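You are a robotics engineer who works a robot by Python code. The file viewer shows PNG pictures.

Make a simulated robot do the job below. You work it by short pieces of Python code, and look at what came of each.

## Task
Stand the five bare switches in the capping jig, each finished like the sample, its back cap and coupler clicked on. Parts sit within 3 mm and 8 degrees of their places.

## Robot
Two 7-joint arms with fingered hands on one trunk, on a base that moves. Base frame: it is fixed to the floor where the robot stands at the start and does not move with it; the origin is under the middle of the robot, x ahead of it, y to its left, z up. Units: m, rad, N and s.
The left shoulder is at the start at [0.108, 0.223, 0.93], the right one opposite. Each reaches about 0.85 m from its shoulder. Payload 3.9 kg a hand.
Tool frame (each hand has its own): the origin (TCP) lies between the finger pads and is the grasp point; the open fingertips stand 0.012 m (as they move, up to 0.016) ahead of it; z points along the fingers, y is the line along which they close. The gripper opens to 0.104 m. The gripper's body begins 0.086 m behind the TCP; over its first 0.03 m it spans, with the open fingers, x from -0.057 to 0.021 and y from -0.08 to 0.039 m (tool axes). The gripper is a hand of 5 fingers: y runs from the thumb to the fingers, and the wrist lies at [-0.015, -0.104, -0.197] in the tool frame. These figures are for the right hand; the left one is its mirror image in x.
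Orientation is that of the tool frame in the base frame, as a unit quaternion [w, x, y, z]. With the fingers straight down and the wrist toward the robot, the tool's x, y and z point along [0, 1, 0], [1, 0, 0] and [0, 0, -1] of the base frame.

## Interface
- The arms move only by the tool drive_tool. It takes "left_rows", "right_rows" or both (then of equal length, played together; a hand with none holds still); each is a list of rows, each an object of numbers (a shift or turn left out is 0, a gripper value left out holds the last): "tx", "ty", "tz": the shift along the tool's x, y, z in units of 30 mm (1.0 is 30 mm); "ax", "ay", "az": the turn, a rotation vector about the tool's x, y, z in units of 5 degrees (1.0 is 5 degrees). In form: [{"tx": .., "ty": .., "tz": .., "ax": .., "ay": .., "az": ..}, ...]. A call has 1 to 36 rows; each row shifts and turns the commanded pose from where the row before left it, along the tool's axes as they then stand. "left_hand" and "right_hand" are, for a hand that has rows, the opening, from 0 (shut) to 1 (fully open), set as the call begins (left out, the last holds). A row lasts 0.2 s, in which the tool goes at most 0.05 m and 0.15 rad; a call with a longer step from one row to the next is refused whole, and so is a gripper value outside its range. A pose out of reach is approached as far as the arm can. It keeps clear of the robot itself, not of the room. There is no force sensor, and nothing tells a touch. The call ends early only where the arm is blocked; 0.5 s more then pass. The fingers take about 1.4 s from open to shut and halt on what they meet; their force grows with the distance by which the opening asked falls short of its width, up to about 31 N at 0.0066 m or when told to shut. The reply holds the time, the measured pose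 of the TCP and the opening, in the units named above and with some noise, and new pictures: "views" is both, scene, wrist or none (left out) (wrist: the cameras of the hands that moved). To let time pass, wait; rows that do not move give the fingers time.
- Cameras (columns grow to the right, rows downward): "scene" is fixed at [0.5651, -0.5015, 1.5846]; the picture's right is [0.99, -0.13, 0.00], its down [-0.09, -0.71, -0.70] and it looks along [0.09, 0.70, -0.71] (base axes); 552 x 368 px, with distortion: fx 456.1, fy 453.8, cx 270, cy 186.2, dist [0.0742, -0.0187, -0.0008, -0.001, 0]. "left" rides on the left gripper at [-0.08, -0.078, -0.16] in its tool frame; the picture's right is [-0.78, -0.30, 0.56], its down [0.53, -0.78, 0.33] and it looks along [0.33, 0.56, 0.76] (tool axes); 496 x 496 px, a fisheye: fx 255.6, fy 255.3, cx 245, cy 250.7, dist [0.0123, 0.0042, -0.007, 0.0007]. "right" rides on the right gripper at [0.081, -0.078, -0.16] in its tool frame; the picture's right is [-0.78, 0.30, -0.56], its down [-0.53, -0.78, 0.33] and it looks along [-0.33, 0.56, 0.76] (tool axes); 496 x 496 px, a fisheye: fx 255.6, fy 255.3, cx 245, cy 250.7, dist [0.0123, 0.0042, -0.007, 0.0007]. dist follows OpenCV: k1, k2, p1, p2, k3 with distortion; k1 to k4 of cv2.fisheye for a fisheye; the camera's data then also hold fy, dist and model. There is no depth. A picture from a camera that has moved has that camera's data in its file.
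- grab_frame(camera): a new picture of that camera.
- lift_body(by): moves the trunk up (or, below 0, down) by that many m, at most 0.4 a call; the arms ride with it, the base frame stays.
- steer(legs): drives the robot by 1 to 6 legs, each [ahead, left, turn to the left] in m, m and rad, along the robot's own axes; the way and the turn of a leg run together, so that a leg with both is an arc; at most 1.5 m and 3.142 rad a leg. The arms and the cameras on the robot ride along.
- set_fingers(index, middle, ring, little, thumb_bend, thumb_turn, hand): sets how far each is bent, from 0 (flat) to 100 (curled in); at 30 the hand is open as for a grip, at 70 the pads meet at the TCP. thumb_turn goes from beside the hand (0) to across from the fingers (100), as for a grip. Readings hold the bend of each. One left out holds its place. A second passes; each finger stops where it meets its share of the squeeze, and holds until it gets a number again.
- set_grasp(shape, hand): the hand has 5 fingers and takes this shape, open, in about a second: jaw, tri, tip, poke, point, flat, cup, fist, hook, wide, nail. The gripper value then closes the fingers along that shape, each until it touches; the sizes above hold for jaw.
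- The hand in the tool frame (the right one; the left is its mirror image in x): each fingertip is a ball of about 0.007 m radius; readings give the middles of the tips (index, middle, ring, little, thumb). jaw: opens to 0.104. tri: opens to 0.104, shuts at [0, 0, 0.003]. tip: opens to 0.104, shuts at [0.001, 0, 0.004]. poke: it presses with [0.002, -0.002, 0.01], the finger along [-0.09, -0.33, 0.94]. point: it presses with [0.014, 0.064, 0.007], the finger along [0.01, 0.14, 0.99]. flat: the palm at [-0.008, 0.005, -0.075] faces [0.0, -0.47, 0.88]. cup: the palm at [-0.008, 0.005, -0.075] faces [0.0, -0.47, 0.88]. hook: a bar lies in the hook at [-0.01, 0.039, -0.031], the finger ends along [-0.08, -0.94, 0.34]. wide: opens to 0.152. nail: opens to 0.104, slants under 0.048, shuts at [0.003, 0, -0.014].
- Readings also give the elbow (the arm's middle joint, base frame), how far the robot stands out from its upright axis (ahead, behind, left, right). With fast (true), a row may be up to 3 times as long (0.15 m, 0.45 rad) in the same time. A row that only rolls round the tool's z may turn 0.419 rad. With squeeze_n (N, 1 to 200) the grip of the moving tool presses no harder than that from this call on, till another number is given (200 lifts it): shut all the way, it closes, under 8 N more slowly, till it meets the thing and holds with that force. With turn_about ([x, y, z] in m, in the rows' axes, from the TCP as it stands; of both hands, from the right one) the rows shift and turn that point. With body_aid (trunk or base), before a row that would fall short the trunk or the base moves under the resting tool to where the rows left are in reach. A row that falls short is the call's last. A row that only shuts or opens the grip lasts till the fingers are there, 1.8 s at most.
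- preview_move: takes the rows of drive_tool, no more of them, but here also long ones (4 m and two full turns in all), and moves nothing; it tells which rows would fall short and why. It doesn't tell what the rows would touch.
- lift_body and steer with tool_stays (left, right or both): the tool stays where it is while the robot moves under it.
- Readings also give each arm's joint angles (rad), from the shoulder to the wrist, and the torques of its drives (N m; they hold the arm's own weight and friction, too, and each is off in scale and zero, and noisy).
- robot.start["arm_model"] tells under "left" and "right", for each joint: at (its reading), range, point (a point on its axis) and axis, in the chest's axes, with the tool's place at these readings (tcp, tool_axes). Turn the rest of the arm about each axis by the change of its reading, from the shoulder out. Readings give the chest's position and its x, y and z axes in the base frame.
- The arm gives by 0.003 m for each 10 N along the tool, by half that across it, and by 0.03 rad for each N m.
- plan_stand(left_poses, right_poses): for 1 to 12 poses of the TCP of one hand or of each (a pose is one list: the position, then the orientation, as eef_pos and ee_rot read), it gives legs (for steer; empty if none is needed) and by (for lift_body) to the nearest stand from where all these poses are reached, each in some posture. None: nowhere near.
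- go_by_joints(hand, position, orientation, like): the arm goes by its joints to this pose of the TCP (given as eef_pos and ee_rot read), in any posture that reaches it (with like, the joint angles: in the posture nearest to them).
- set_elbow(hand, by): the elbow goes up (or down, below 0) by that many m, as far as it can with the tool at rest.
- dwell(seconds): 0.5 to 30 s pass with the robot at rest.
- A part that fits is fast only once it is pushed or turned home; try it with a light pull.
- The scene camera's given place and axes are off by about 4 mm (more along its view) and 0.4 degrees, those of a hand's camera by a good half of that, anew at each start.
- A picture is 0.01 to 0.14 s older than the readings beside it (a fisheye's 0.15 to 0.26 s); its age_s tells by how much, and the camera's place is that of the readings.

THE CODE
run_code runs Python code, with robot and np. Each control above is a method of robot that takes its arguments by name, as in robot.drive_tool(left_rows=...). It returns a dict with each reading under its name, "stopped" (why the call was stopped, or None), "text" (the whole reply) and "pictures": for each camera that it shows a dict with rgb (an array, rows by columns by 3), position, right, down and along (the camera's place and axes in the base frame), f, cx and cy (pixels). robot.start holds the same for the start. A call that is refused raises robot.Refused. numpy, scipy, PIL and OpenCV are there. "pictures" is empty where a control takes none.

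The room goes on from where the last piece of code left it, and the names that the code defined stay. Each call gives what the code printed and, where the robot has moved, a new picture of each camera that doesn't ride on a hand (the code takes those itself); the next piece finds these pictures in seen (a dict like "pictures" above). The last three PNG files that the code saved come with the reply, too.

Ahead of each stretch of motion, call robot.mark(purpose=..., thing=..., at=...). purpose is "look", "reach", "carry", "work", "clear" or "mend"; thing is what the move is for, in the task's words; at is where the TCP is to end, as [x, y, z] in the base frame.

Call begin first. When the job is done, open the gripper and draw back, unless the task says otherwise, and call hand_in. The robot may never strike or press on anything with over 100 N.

Request:
begin()

```text
The code runs in /workdir/runs/start0.
t: 0.0
left_eef_pos: [0.4752, 0.3314, 1.1165]
left_ee_rot: [0.001, 0.707, 0.707, -0.001]
left_gripper_width: 0.1035
left_shape: jaw
left_bend: [30.0, 30.0, 30.0, 30.0, 30.0, 97.0]
left_fingertips: [[-0.0066, 0.058, 0.0023], [0.0113, 0.0584, 0.0037], [0.0278, 0.0607, -0.0005], [0.0428, 0.0566, -0.0195], [-0.0001, -0.0591, 0.0014]]
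left_joint angles: [2.641, 0.96, -1.187, 1.532, 1.597, -2.012, 0.586]
left_joint torques: [13.94, -4.48, 4.82, -2.12, -0.21, 0.9, 0.03]
left_elbow: [0.257, 0.4837, 1.069]
right_eef_pos: [0.3672, -0.0494, 1.0702]
right_ee_rot: [0.0, 0.707, 0.707, -0.001]
right_gripper_width: 0.1035
right_shape: jaw
right_bend: [30.0, 30.0, 30.0, 30.0, 30.0, 97.0]
right_fingertips: [[0.0058, 0.0576, 0.0032], [-0.0117, 0.0585, 0.0044], [-0.0287, 0.059, 0.0007], [-0.0431, 0.0569, -0.0184], [-0.0004, -0.0586, 0.0023]]
right_joint angles: [2.69, 0.41, -1.11, 1.885, -1.286, 2.011, -1.576]
right_joint torques: [10.38, -0.37, 4.17, -3.49, -0.67, 0.01, 0.0]
right_elbow: [0.325, -0.3351, 1.1466]
trunk travel left (down, up): [-0.075, 0.316]
robot x, y, heading: [0.001, -0.002, 0.001]
stands out: [0.552, 0.452, 0.555, 0.407]
chest position: [0.0735, 0.0011, 0.9424]
chest axes: [[0.9376, -0.0004, -0.3476], [0.0, 1.0, -0.0012], [0.3476, 0.0011, 0.9376]]
at 0 s; pictures: scene
```

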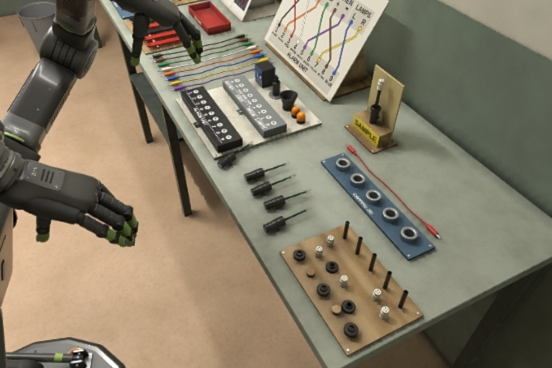

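```python
from PIL import Image
import cv2, json
print(robot.start.keys())
print(robot.start['text'])
print(json.dumps(robot.start['arm_model'], default=lambda o: o.tolist()))
P={}
for c in ['scene','left','right']:
    r=robot.grab_frame(camera=c)
    p=r['pictures'][c]; P[c]=p
    print(c,{k:v for k,v in p.items() if k!='rgb'})
    im=Image.fromarray(p['rgb'])
    if c=='scene':
        im.crop((200,50,470,368)).resize((270*4,318*4),Image.BICUBIC).save('s.png')
    else:
        im.resize((992,992),Image.BICUBIC).save(c+'.png')
```

```text
dict_keys(['stopped', 'text', 't', 'left_eef_pos', 'left_ee_rot', 'left_gripper_width', 'left_shape', 'left_bend', 'left_fingertips', 'left_joint angles', 'left_joint torques', 'left_elbow', 'right_eef_pos', 'right_ee_rot', 'right_gripper_width', 'right_shape', 'right_bend', 'right_fingertips', 'right_joint angles', 'right_joint torques', 'right_elbow', 'trunk travel left (down, up)', 'robot x, y, heading', 'stands out', 'chest position', 'chest axes', 'pictures', 'arm_model'])
t: 0.0
left_eef_pos: [0.4752, 0.3314, 1.1165]
left_ee_rot: [0.001, 0.707, 0.707, -0.001]
left_gripper_width: 0.1035
left_shape: jaw
left_bend: [30.0, 30.0, 30.0, 30.0, 30.0, 97.0]
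left_fingertips: [[-0.0066, 0.058, 0.0023], [0.0113, 0.0584, 0.0037], [0.0278, 0.0607, -0.0005], [0.0428, 0.0566, -0.0195], [-0.0001, -0.0591, 0.0014]]
left_joint angles: [2.641, 0.96, -1.187, 1.532, 1.597, -2.012, 0.586]
left_joint torques: [13.94, -4.48, 4.82, -2.12, -0.21, 0.9, 0.03]
left_elbow: [0.257, 0.4837, 1.069]
right_eef_pos: [0.3672, -0.0494, 1.0702]
right_ee_rot: [0.0, 0.707, 0.707, -0.001]
right_gripper_width: 0.1035
right_shape: jaw
right_bend: [30.0, 30.0, 30.0, 30.0, 30.0, 97.0]
right_fingertips: [[0.0058, 0.0576, 0.0032], [-0.0117, 0.0585, 0.0044], [-0.0287, 0.059, 0.0007], [-0.0431, 0.0569, -0.0184], [-0.0004, -0.0586, 0.0023]]
right_joint angles: [2.69, 0.41, -1.11, 1.885, -1.286, 2.011, -1.576]
right_joint torques: [10.38, -0.37, 4.17, -3.49, -0.67, 0.01, 0.0]
right_elbow: [0.325, -0.3351, 1.1466]
trunk travel left (down, up): [-0.075, 0.316]
robot x, y, heading: [0.001, -0.002, 0.001]
stands out: [0.552, 0.452, 0.555, 0.407]
chest position: [0.0735, 0.0011, 0.9424]
chest axes: [[0.9376, -0.0004, -0.3476], [0.0, 1.0, -0.0012], [0.3476, 0.0011, 0.9376]]
{"left": {"at": [2.63999, 0.95923, -1.18717, 1.53188, 1.5968, -2.01254, 0.58678], "range": [[-1.15192, 2.96706], [-0.40143, 2.56563], [-2.56563, 2.56563], [0.03491, 2.51327], [-2.86234, 2.86234], [-2.00713, 2.00713], [-3.00197, 3.00197]], "point": [[0.0376, 0.1524, 0.0002], [0.0375, 0.2219, 0.0003], [0.0645, 0.3024, 0.0499], [0.1282, 0.4793, 0.1826], [0.1381, 0.4476, 0.2757], [0.1475, 0.3446, 0.4534], [0.1938, 0.3446, 0.4238]], "axis": [[0.0004, -1.0, -0.0011], [-0.878, -0.0009, 0.4787], [-0.2745, -0.8183, -0.505], [0.9609, -0.2143, -0.1752], [-0.0458, 0.5012, -0.8641], [-0.2978, -0.8326, -0.4671], [-0.8424, -0.0009, 0.5388]], "slides": [false, false, false, false, false, false, false], "tcp": [0.3141,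 0.3298, 0.3049], "tool_axes": [[-0.0006, 1.0, 0.0008], [0.9373, 0.0003, 0.3485], [0.3485, 0.0009, -0.9373]]}, "right": {"at": [2.6892, 0.41015, -1.11038, 1.88443, -1.28718, 2.01114, -1.57673], "range": [[-1.15192, 2.96706], [-0.40143, 2.56563], [-2.56563, 2.56563], [0.03491, 2.51327], [-2.86234, 2.86234], [-2.00713, 2.00713], [-3.00197, 3.00197]], "point": [[0.0377, -0.1547, -0.0001], [0.0377, -0.2242, -0.0002], [0.0769, -0.2634, 0.0809], [0.1635, -0.3386, 0.2805], [0.1351, -0.2537, 0.3222], [0.0619, -0.0678, 0.3708], [0.1082, -0.0677, 0.3411]], "axis": [[0.0004, -1.0, -0.0011], [0.9005, 0.0009, -0.4349], [0.399, -0.3996, 0.8253], [-0.8836, -0.4081, 0.2296], [-0.3562, 0.9041, 0.2361], [-0.5391, 0.0076, -0.8422], [0.8422, 0.0011, -0.5391]], "slides": [false, false, false, false, false, false, false], "tcp": [0.2285, -0.0525, 0.2223], "tool_axes": [[-0.0001, 1.0, 0.0019], [0.9374, -0.0006, 0.3482], [0.3482, 0.0018, -0.9374]]}}
scene {'position': array([ 0.5651, -0.5015,  1.5846]), 'right': array([ 0.9913, -0.1315,  0.    ]), 'down': array([-0.0938, -0.7067, -0.7013]), 'along': array([ 0.0922,  0.6952, -0.7129]), 'f': 456.1, 'cx': 270.0, 'cy': 186.2, 'fy': 453.8, 'dist': array([ 0.0742, -0.0187, -0.0008, -0.001 ,  0.    ]), 'model': 'radial', 'age_s': 0.024}
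left {'position': array([0.3979, 0.2532, 1.2763]), 'right': array([-0.2977, -0.7769, -0.5547]), 'down': array([-0.7764,  0.5351, -0.3327]), 'along': array([ 0.5554,  0.3316, -0.7626]), 'f': 255.6, 'cx': 245.0, 'cy': 250.7, 'fy': 255.3, 'dist': array([ 0.0123,  0.0042, -0.007 ,  0.0007]), 'model': 'fisheye', 'age_s': 0.252}
right {'position': array([0.2876, 0.0304, 1.231 ]), 'right': array([ 0.2963, -0.7756,  0.5574]), 'down': array([-0.7773, -0.5349, -0.331 ]), 'along': array([ 0.5549, -0.3352, -0.7614]), 'f': 255.6, 'cx': 245.0, 'cy': 250.7, 'fy': 255.3, 'dist': array([ 0.0123,  0.0042, -0.007 ,  0.0007]), 'model': 'fisheye', 'age_s': 0.226}
at 0 s; pictures: s.png, left.png, right.png
```

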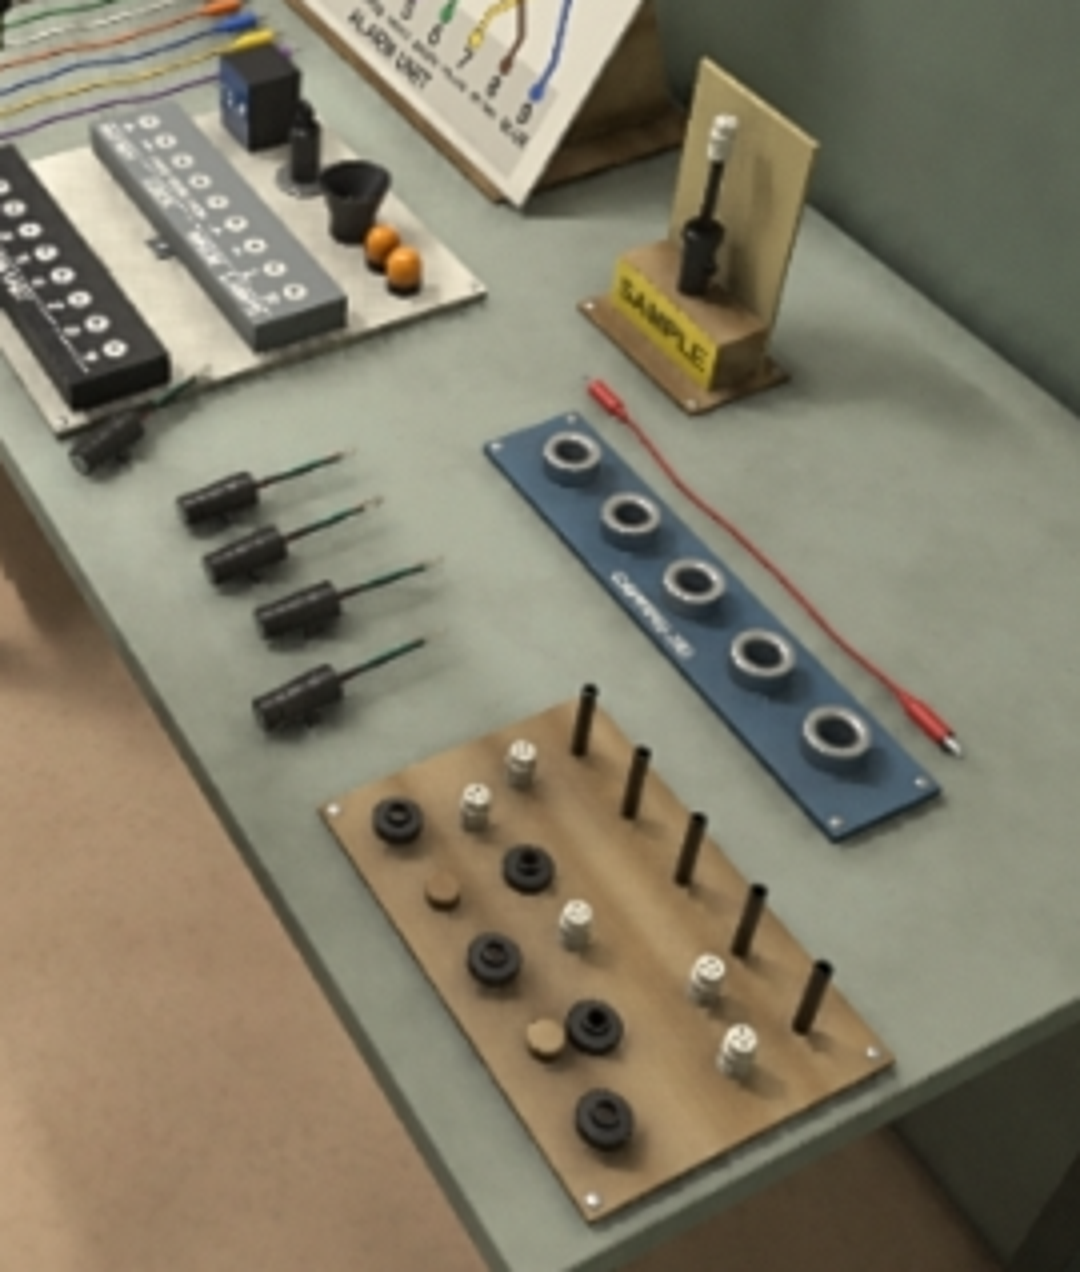

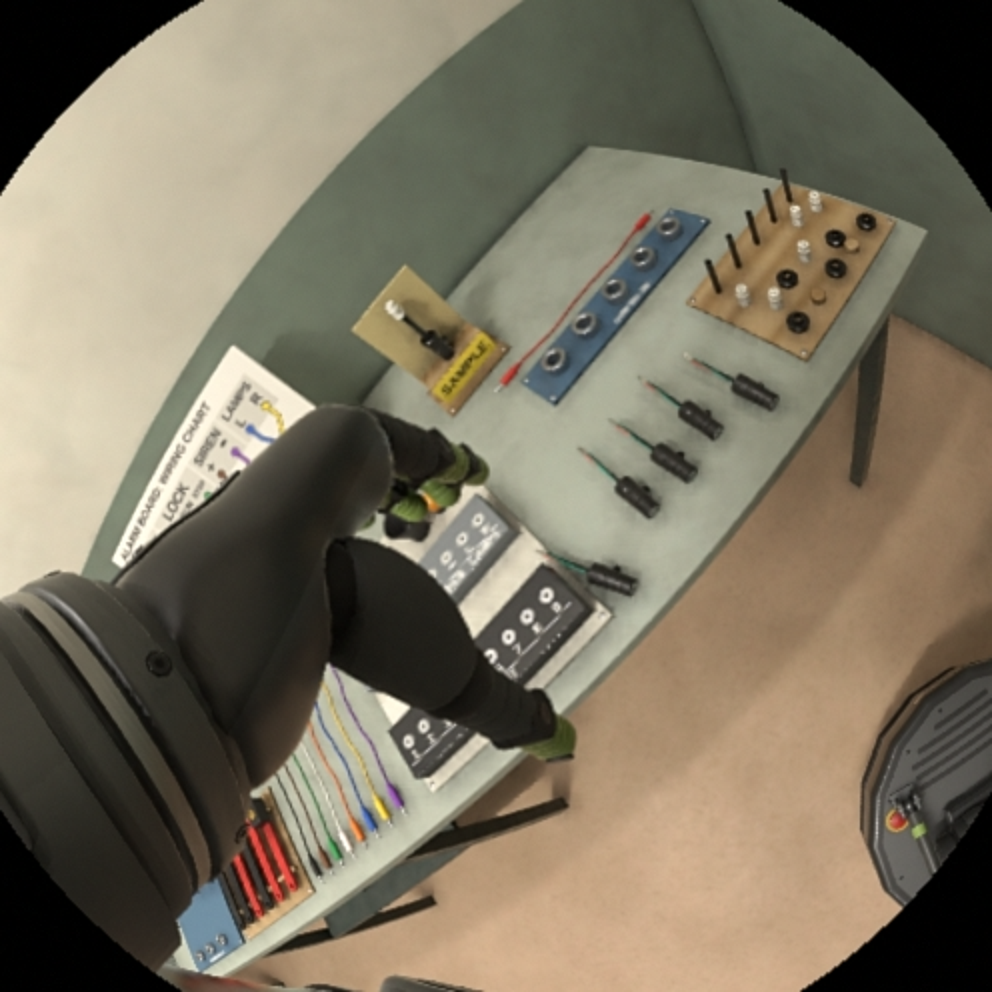

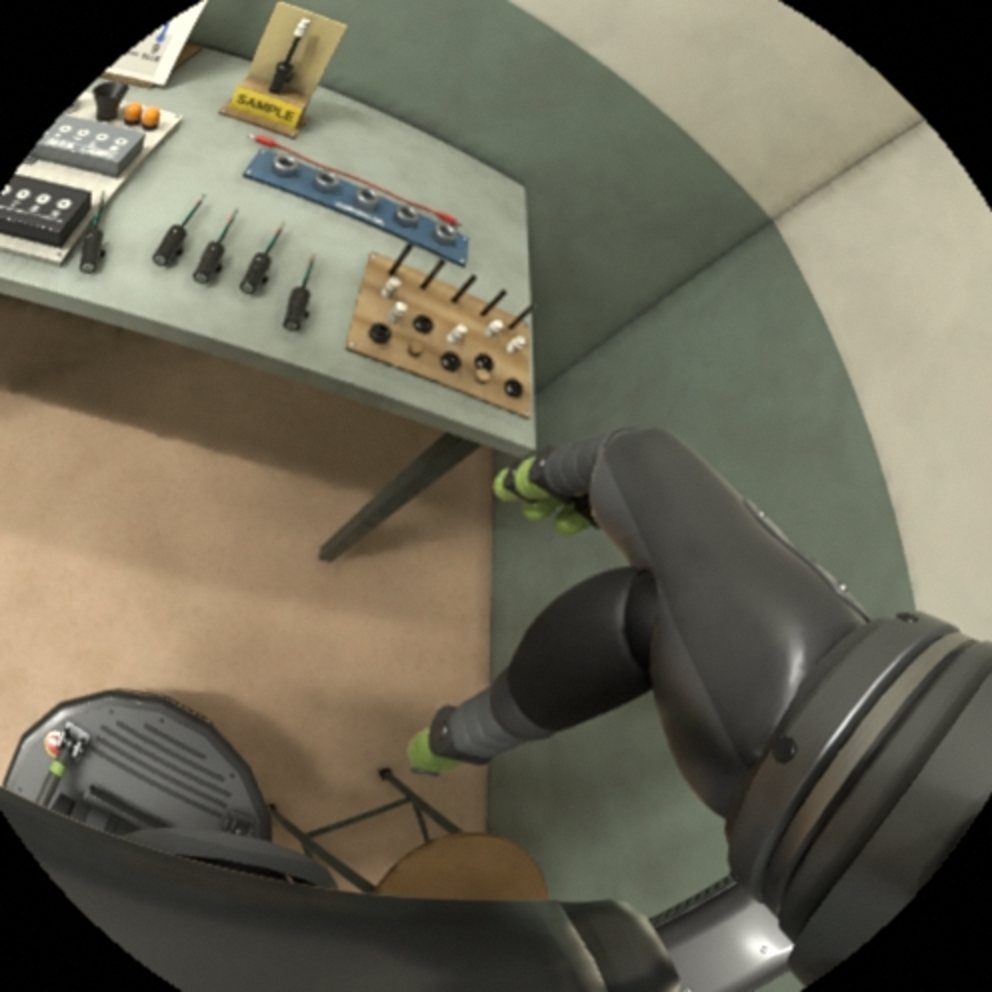

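```python
from scipy.spatial.transform import Rotation as Rot
import time
def avg(c,n=8):
    ps=[robot.grab_frame(camera=c)['pictures'][c] for i in range(n)]
    p=dict(ps[-1]); p['rgb']=np.mean([q['rgb'].astype(np.float32) for q in ps],0)
    for k in ['position','right','down','along']:
        p[k]=np.mean([q[k] for q in ps],0)
    return p
def crop(p,box,s,name=None,gamma=1.0):
    a=np.clip(p['rgb'].astype(np.float32),0,255)
    x0,y0,x1,y1=[int(v) for v in box]
    x0=max(x0,0);y0=max(y0,0)
    a=a[y0:y1,x0:x1]
    a=cv2.resize(a,None,fx=s,fy=s,interpolation=cv2.INTER_LANCZOS4)
    a=(np.clip(a,0,255)/255)**gamma*255
    im=Image.fromarray(a.astype(np.uint8))
    if name: im.save(name)
    return im
t0=time.time()
P0={c:avg(c,12) for c in ['scene','left','right']}
print(time.time()-t0)
crop(P0['scene'],(335,55,415,160),10,'a.png',0.7)
crop(P0['scene'],(270,210,435,360),7,'b.png',0.7)
crop(P0['scene'],(205,130,325,245),9,'c.png',0.7)
```

```text
25.25649094581604
at 0 s; pictures: a.png, b.png, c.png
```

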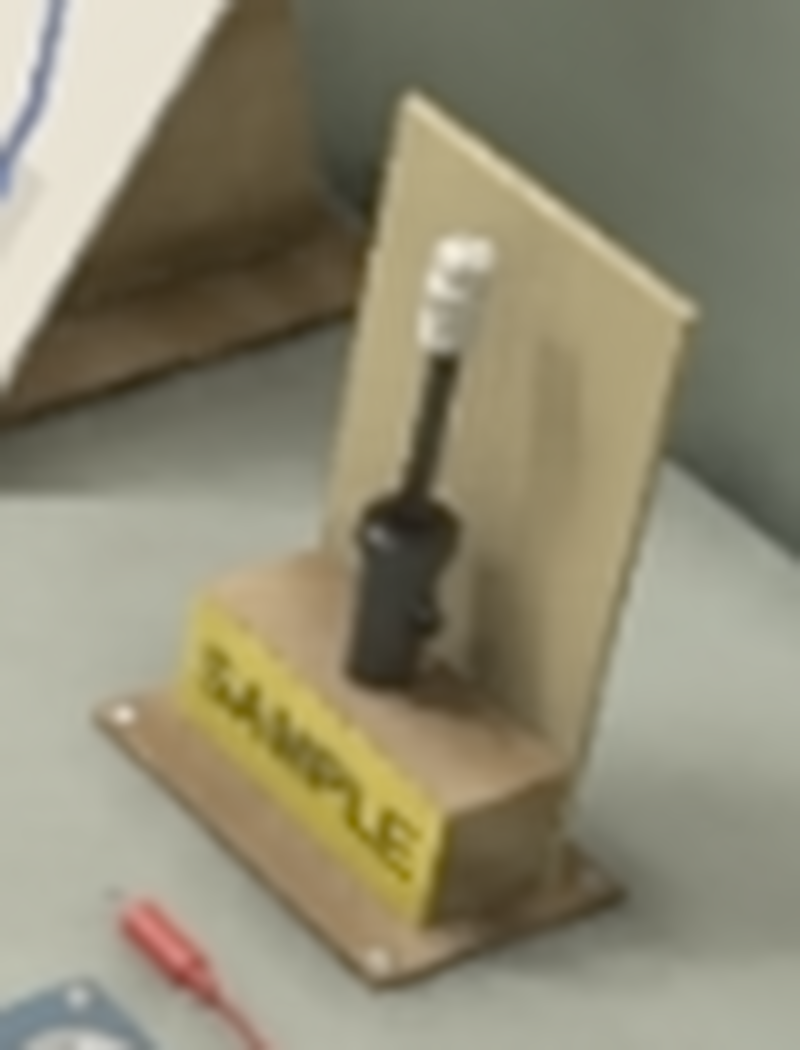

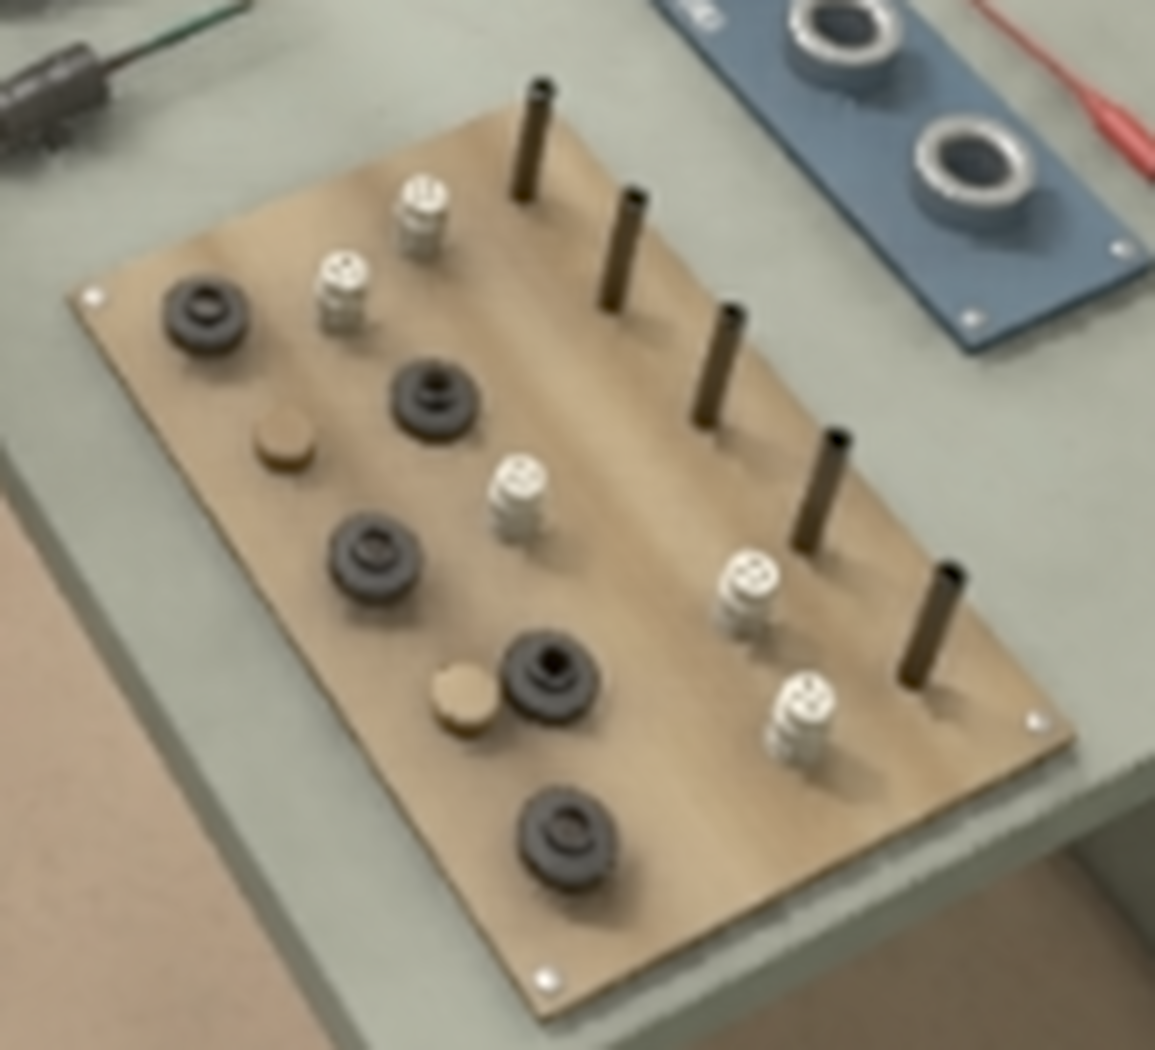

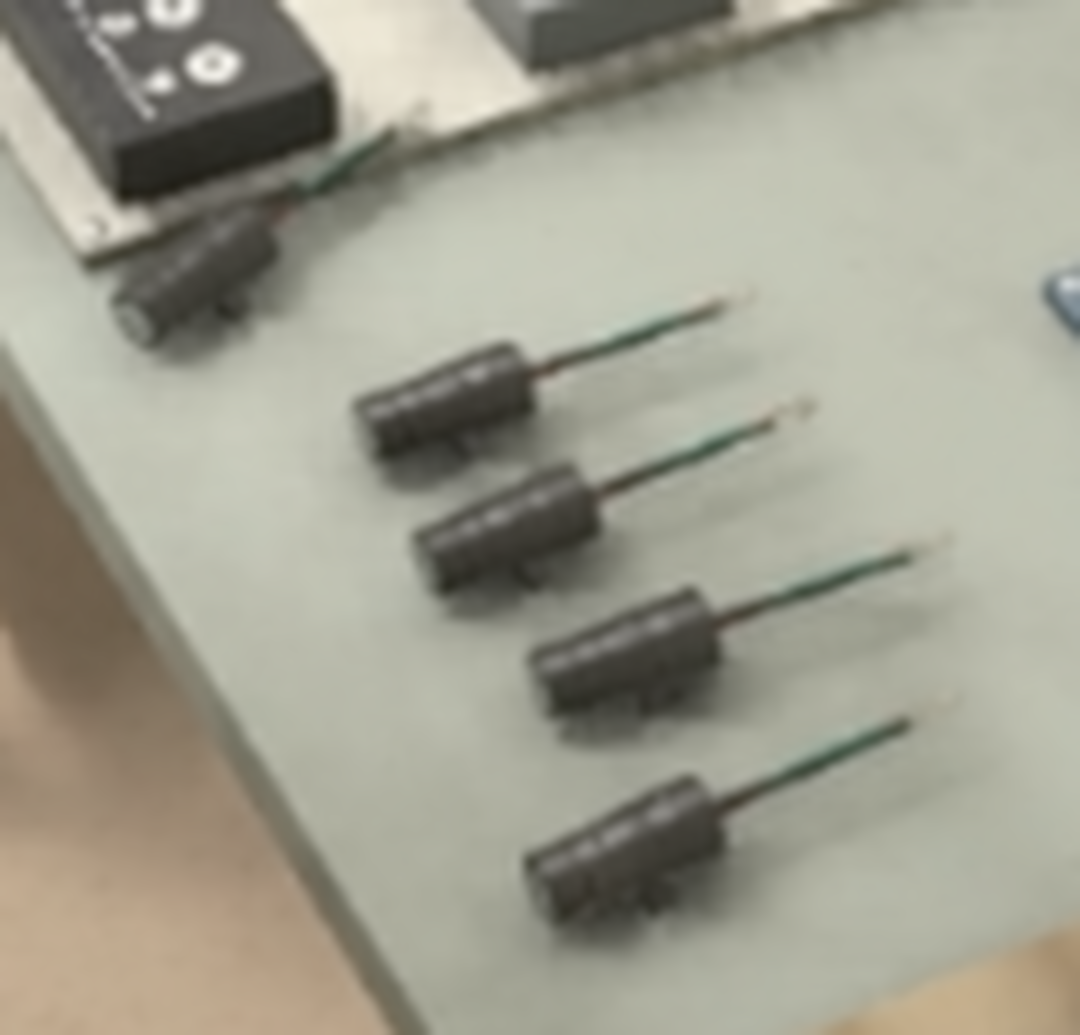

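```python
def Rc(p):
    R=np.array([p['right'],p['down'],p['along']]).T
    u,s,vt=np.linalg.svd(R); return u@vt
def Kof(p): return np.array([[p['f'],0,p['cx']],[0,p['fy'],p['cy']],[0,0,1.]])
def proj(p,X):
    X=np.atleast_2d(np.array(X,float)); Y=(X-p['position'])@Rc(p)
    if p['model']=='fisheye':
        r=np.hypot(Y[:,0],Y[:,1]); th=np.arctan2(r,Y[:,2]); k=p['dist']
        td=th*(1+k[0]*th**2+k[1]*th**4+k[2]*th**6+k[3]*th**8)
        s=td/np.maximum(r,1e-12)
        return np.c_[p['f']*Y[:,0]*s+p['cx'],p['fy']*Y[:,1]*s+p['cy']]
    return cv2.projectPoints(Y,np.zeros(3),np.zeros(3),Kof(p),np.array(p['dist']))[0].reshape(-1,2)
def ray(p,uv):
    uv=np.array(uv,float).reshape(1,1,2)
    if p['model']=='fisheye':
        a=(uv[0,0,0]-p['cx'])/p['f'];b=(uv[0,0,1]-p['cy'])/p['fy'];td=np.hypot(a,b);th=td;k=p['dist']
        for i in range(20): th=td/(1+k[0]*th**2+k[1]*th**4+k[2]*th**6+k[3]*th**8)
        d=np.array([a/td*np.sin(th),b/td*np.sin(th),np.cos(th)])
    else:
        n=cv2.undistortPoints(uv,Kof(p),np.array(p['dist']))[0,0]; d=np.array([n[0],n[1],1.])
    d=Rc(p)@d; return d/np.linalg.norm(d)
def onz(p,uv,z):
    d=ray(p,uv); return p['position']+d*(z-p['position'][2])/d[2]
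def tri(obs):
    A=np.zeros((3,3));b=np.zeros(3)
    for p,uv in obs:
        d=ray(p,uv);M=np.eye(3)-np.outer(d,d);A+=M;b+=M@p['position']
    X=np.linalg.solve(A,b)
    return X,[np.round(proj(p,X)[0]-uv,2) for p,uv in obs]
np.set_printoptions(precision=4,suppress=True,linewidth=150)
crop(P0['left'],(335,75,455,190),9,'a.png',0.7)
crop(P0['right'],(165,110,280,215),9,'b.png',0.7)
crop(P0['left'],(170,95,365,215),6,'c.png',0.7)
```

```text
at 0 s; pictures: a.png, b.png, c.png
```

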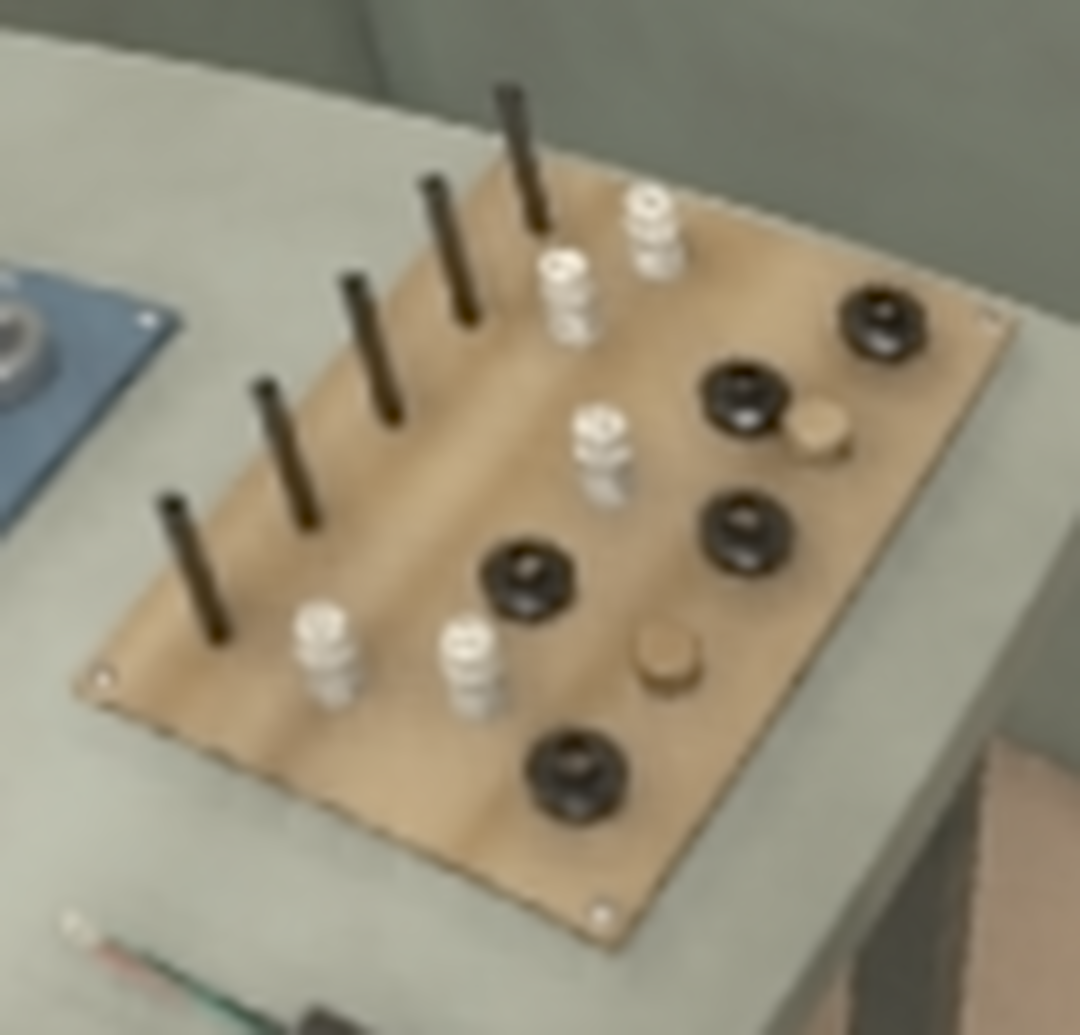

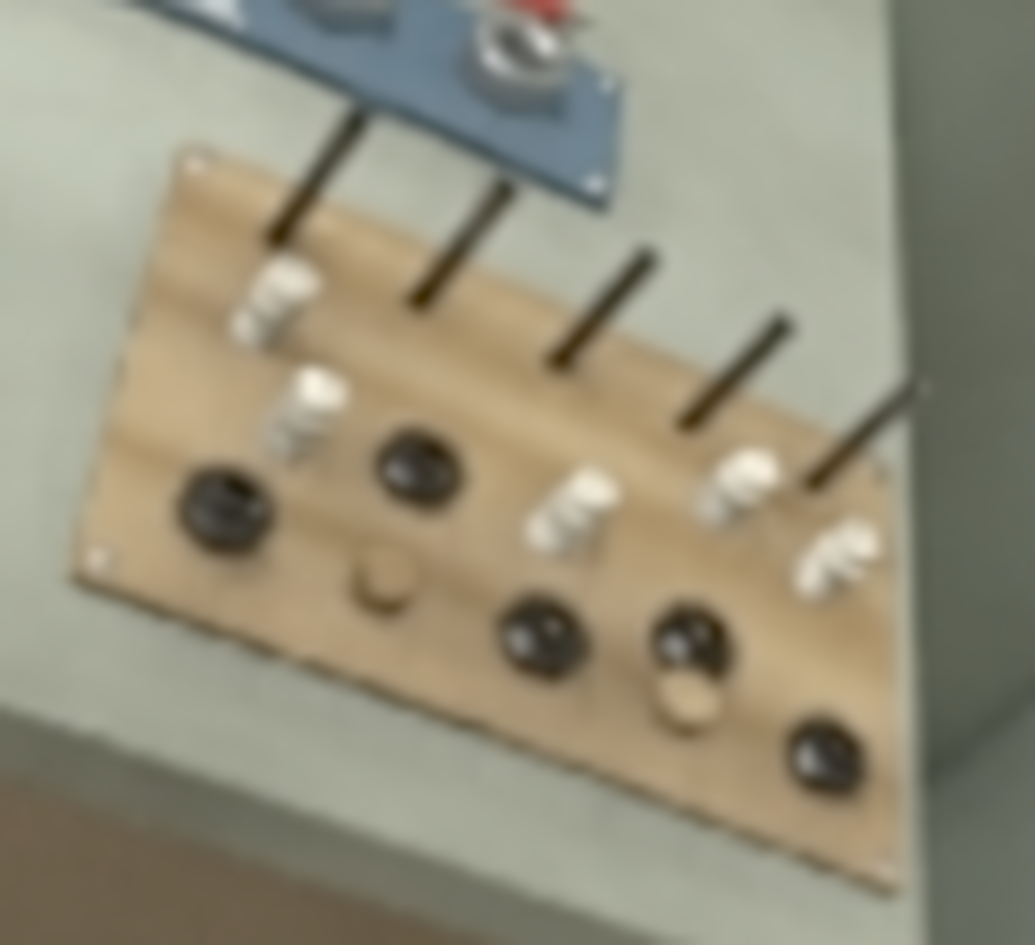

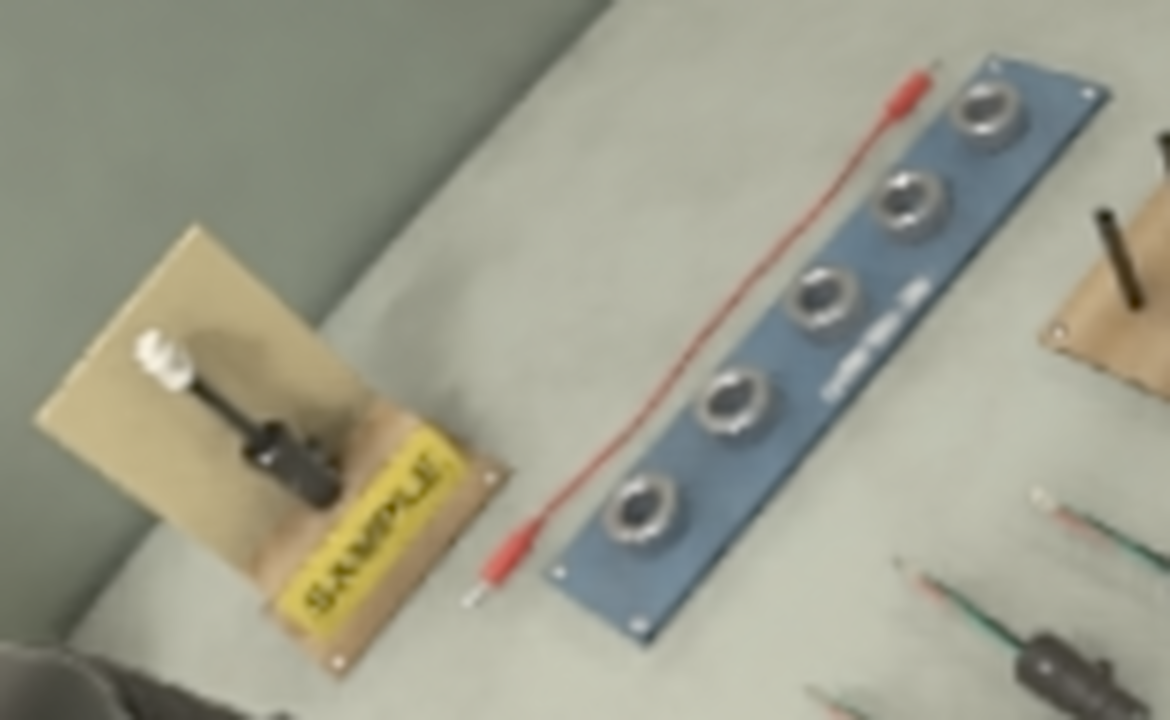

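```python
def U(box,s):
    return lambda u,v: np.array([box[0]+(u+0.5)/s-0.5, box[1]+(v+0.5)/s-0.5])
S,L,Rr=P0['scene'],P0['left'],P0['right']
sb=U((270,210),7); la=U((335,75),9); rb=U((165,110),9); lc=U((170,95),6); sa=U((335,55),10); sc=U((205,130),9)
feats={
'trayA':[(S,sb(93,296)),(L,la(601,913)),(Rr,rb(97,558))],
'trayC':[(S,sb(546,978)),(L,la(988,316))],
'trayD':[(L,la(103,678)),(Rr,rb(196,163))],
'jigN-':[(S,sb(971,318)),(L,la(147,319)),(Rr,rb(595,182))],
'jigF-':[(S,sb(1122,247)),(L,lc(993,66)),(Rr,rb(606,82))],
'ring5':[(S,sb(972,160)),(L,lc(984,108)),(Rr,rb(520,50))],
'ring4':[(S,sb(845,24)),(L,lc(907,199))],
'sl1top':[(S,sb(541,88)),(L,la(171,502)),(Rr,rb(360,115))],
'sl1bot':[(S,sb(523,195)),(L,la(218,636)),(Rr,rb(275,240))],
'sl2top':[(S,sb(634,197)),(L,la(264,387)),(Rr,rb(508,188))],
'sl3top':[(S,sb(732,313)),(L,la(352,281)),(Rr,rb(649,255))],
'sl3bot':[(S,sb(705,421)),(L,la(393,418)),(Rr,rb(556,363))],
'sl4top':[(S,sb(837,438)),(L,la(432,183)),(Rr,rb(785,322))],
'sl5top':[(S,sb(951,573)),(L,la(509,92))],
'sl5bot':[(S,sb(911,680)),(L,la(541,228)),(Rr,rb(812,485))],
'co1':[(S,sb(425,193)),(L,la(321,623)),(Rr,rb(293,277))],
'co2':[(S,sb(344,271)),(L,la(467,638)),(Rr,rb(320,388))],
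'co3':[(S,sb(521,475)),(L,la(600,424)),(Rr,rb(592,488))],
'co4':[(S,sb(754,572)),(L,la(562,266)),(Rr,rb(753,469))],
'co5':[(S,sb(810,696)),(L,la(650,200)),(Rr,rb(853,541))],
'cap1':[(S,sb(206,315)),(L,la(577,775)),(Rr,rb(226,510))],
'cap2':[(S,sb(435,400)),(L,la(528,579)),(Rr,rb(419,469))],
'cap3':[(S,sb(375,558)),(L,la(746,532)),(Rr,rb(543,637))],
'cap4':[(S,sb(549,677)),(L,la(745,398)),(Rr,rb(691,643))],
'cap5':[(S,sb(567,839)),(L,la(883,324)),(Rr,rb(825,757))],
'peg2':[(S,sb(285,435)),(L,la(666,648)),(Rr,rb(388,573))],
'peg4':[(S,sb(465,692)),(L,la(818,424)),(Rr,rb(690,698))],
'smp_top':[(S,sa(465,252)),(L,lc(150,343))],
'smp_cbot':[(S,sa(443,345)),(L,lc(184,380))],
'smp_cap':[(S,sa(413,505)),(L,lc(258,435))],
'smp_bot':[(S,sa(383,668)),(L,lc(324,494))],
}
F={}
for k,o in feats.items():
    X,e=tri(o);F[k]=X;print(k,X,e)
```

```text
trayA [0.6699 0.0653 0.8025] [array([ 1.07, -0.4 ]), array([1.34, 0.69]), array([-0.3, -0.5])]
trayC [ 0.7501 -0.1584  0.8031] [array([ 0.76, -0.56]), array([0.57, 0.38])]
trayD [0.8239 0.117  0.796 ] [array([0.09, 0.49]), array([ 0.42, -0.22])]
jigN- [0.9248 0.0218 0.8047] [array([ 0.43, -0.05]), array([0.61, 0.1 ]), array([-0.28, -0.39])]
jigF- [0.9778 0.0404 0.8052] [array([0.29, 0.23]), array([ 0.52, -0.02]), array([-0.33, -0.5 ])]
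ring5 [0.9379 0.0677 0.82  ] [array([0.28, 0.11]), array([0.5 , 0.13]), array([-0.18, -0.45])]
ring4 [0.9172 0.1264 0.8202] [array([ 0.11, -0.14]), array([0.13, 0.08])]
sl1top [0.8054 0.0847 0.856 ] [array([ 0.74, -0.42]), array([0.99, 0.13]), array([-0.49, -0.26])]
sl1bot [0.8061 0.085  0.8034] [array([ 0.63, -0.17]), array([0.91, 0.19]), array([-0.41, -0.46])]
sl2top [0.8215 0.0413 0.855 ] [array([ 0.67, -0.13]), array([1.  , 0.22]), array([-0.41, -0.57])]
sl3top [ 0.8371 -0.0019  0.8549] [array([ 0.53, -0.1 ]), array([0.76, 0.15]), array([-0.32, -0.43])]
sl3bot [ 0.8373 -0.0024  0.803 ] [array([ 0.43, -0.15]), array([0.54, 0.07]), array([-0.28, -0.22])]
sl4top [ 0.8528 -0.0453  0.8548] [array([ 0.51, -0.08]), array([0.68, 0.02]), array([-0.41, -0.36])]
sl5top [ 0.8684 -0.0885  0.8544] [array([ 0.21, -0.21]), array([0.18, 0.11])]
sl5bot [ 0.8683 -0.0899  0.8027] [array([ 0.45, -0.16]), array([0.49, 0.04]), array([-0.27, -0.19])]
co1 [0.7698 0.0715 0.8271] [array([ 0.6 , -0.08]), array([0.93, 0.34]), array([-0.29, -0.58])]
co2 [0.7403 0.0469 0.8266] [array([ 0.79, -0.25]), array([1.08, 0.41]), array([-0.33, -0.5 ])]
co3 [ 0.7737 -0.0283  0.8264] [array([ 0.49, -0.12]), array([0.67, 0.31]), array([-0.14, -0.38])]
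co4 [ 0.8285 -0.0657  0.8248] [array([0.37, 0.11]), array([0.64, 0.41]), array([-0.02, -0.6 ])]
co5 [ 0.8313 -0.1035  0.8251] [array([0.17, 0.12]), array([0.39, 0.51]), array([ 0.25, -0.48])]
cap1 [0.7001 0.0472 0.8113] [array([ 0.8 , -0.14]), array([1.12, 0.42]), array([-0.39, -0.6 ])]
cap2 [0.7611 0.0124 0.806 ] [array([ 0.56, -0.07]), array([0.82, 0.4 ]), array([-0.17, -0.54])]
cap3 [ 0.7314 -0.0399  0.8107] [array([ 0.55, -0.02]), array([0.79, 0.31]), array([-0.25, -0.51])]
cap4 [ 0.7711 -0.0785  0.8055] [array([ 0.51, -0.16]), array([0.61, 0.33]), array([-0.09, -0.32])]
cap5 [ 0.7626 -0.1269  0.8099] [array([ 0.47, -0.05]), array([0.59, 0.26]), array([-0.15, -0.37])]
peg2 [0.7154 0.0035 0.8111] [array([ 0.91, -0.41]), array([1.06, 0.5 ]), array([-0.25, -0.35])]
peg4 [ 0.7465 -0.0832  0.8109] [array([ 0.61, -0.06]), array([0.8 , 0.22]), array([-0.33, -0.46])]
smp_top [0.9572 0.4167 0.974 ] [array([-0.11,  0.31]), array([-0.28, -0.11])]
smp_cbot [0.9578 0.4194 0.9474] [array([ 0.09, -0.24]), array([0.21, 0.09])]
smp_cap [0.9575 0.417  0.9012] [array([ 0.03, -0.07]), array([0.07, 0.03])]
smp_bot [0.9593 0.4183 0.8496] [array([ 0.19, -0.38]), array([0.35, 0.16])]
at 0 s; pictures: none, as the robot has not moved
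```

```python
d=F['sl1top']-F['sl5top']; TH=np.arctan2(-d[0],d[1]); print(np.degrees(TH))
uu=np.array([np.cos(TH),np.sin(TH),0]); vv=np.array([-np.sin(TH),np.cos(TH),0]); ZZ=np.array([0,0,1.])
RT=np.array([uu,vv,ZZ]).T
def T2B(p): return RT@np.array(p,float)
def B2T(p): return RT.T@np.array(p,float)
for k in F: print(k,B2T(F[k]))
from PIL import ImageDraw
def topview(p,z,ur,vr,res=0.0007,name=None,gamma=0.8,grid=0.05):
    us=np.arange(ur[1],ur[0],-res); vs=np.arange(vr[1],vr[0],-res)
    V,Uu=np.meshgrid(vs,us)
    X=np.stack([Uu,V,np.full_like(V,z)],-1).reshape(-1,3)@RT.T
    uv=proj(p,X).reshape(V.shape+(2,)).astype(np.float32)
    a=cv2.remap(p['rgb'].astype(np.float32),uv[...,0],uv[...,1],cv2.INTER_CUBIC)
    im=Image.fromarray(((np.clip(a,0,255)/255)**gamma*255).astype(np.uint8)); dr=ImageDraw.Draw(im)
    if grid:
        for g in np.arange(np.ceil(ur[0]/grid)*grid,ur[1],grid):
            y=(ur[1]-g)/res; dr.line([(0,y),(12,y)],fill='red'); dr.text((14,y-5),'%.3f'%g,fill='red')
        for g in np.arange(np.ceil(vr[0]/grid)*grid,vr[1],grid):
            x=(vr[1]-g)/res; dr.line([(x,0),(x,12)],fill='red'); dr.text((x-12,14),'%.3f'%g,fill='red')
    if name: im.save(name)
    return im
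topview(S,0.80,(0.5,1.2),(-0.55,0.35),name='a.png')
topview(L,0.80,(0.5,1.2),(-0.55,0.35),name='b.png')
Image.fromarray(S['rgb'].astype(np.uint8)).resize((1104,736),Image.BICUBIC).save('c.png')
```

```text
19.979299865674186
trayA [ 0.6519 -0.1675  0.8025]
trayC [ 0.6508 -0.4052  0.8031]
trayD [ 0.8143 -0.1716  0.796 ]
jigN- [ 0.8766 -0.2955  0.8047]
jigF- [ 0.9327 -0.2961  0.8052]
ring5 [ 0.9046 -0.2568  0.82  ]
ring4 [ 0.9052 -0.1946  0.8202]
sl1top [ 0.7859 -0.1956  0.856 ]
sl1bot [ 0.7866 -0.1956  0.8034]
sl2top [ 0.7862 -0.2419  0.855 ]
sl3top [ 0.7861 -0.2878  0.8549]
sl3bot [ 0.7861 -0.2884  0.803 ]
sl4top [ 0.786  -0.334   0.8548]
sl5top [ 0.7859 -0.3799  0.8544]
sl5bot [ 0.7853 -0.3812  0.8027]
co1 [ 0.7479 -0.1959  0.8271]
co2 [ 0.7118 -0.2089  0.8266]
co3 [ 0.7175 -0.2909  0.8264]
co4 [ 0.7562 -0.3448  0.8248]
co5 [ 0.7459 -0.3813  0.8251]
cap1 [ 0.6741 -0.1949  0.8113]
cap2 [ 0.7195 -0.2483  0.806 ]
cap3 [ 0.6738 -0.2874  0.8107]
cap4 [ 0.6979 -0.3372  0.8055]
cap5 [ 0.6733 -0.3798  0.8099]
peg2 [ 0.6735 -0.2411  0.8111]
peg4 [ 0.6731 -0.3333  0.8109]
smp_top [1.0419 0.0646 0.974 ]
smp_cbot [1.0435 0.0669 0.9474]
smp_cap [1.0424 0.0648 0.9012]
smp_bot [1.0445 0.0654 0.8496]
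at 0 s; pictures: a.png, b.png, c.png
```

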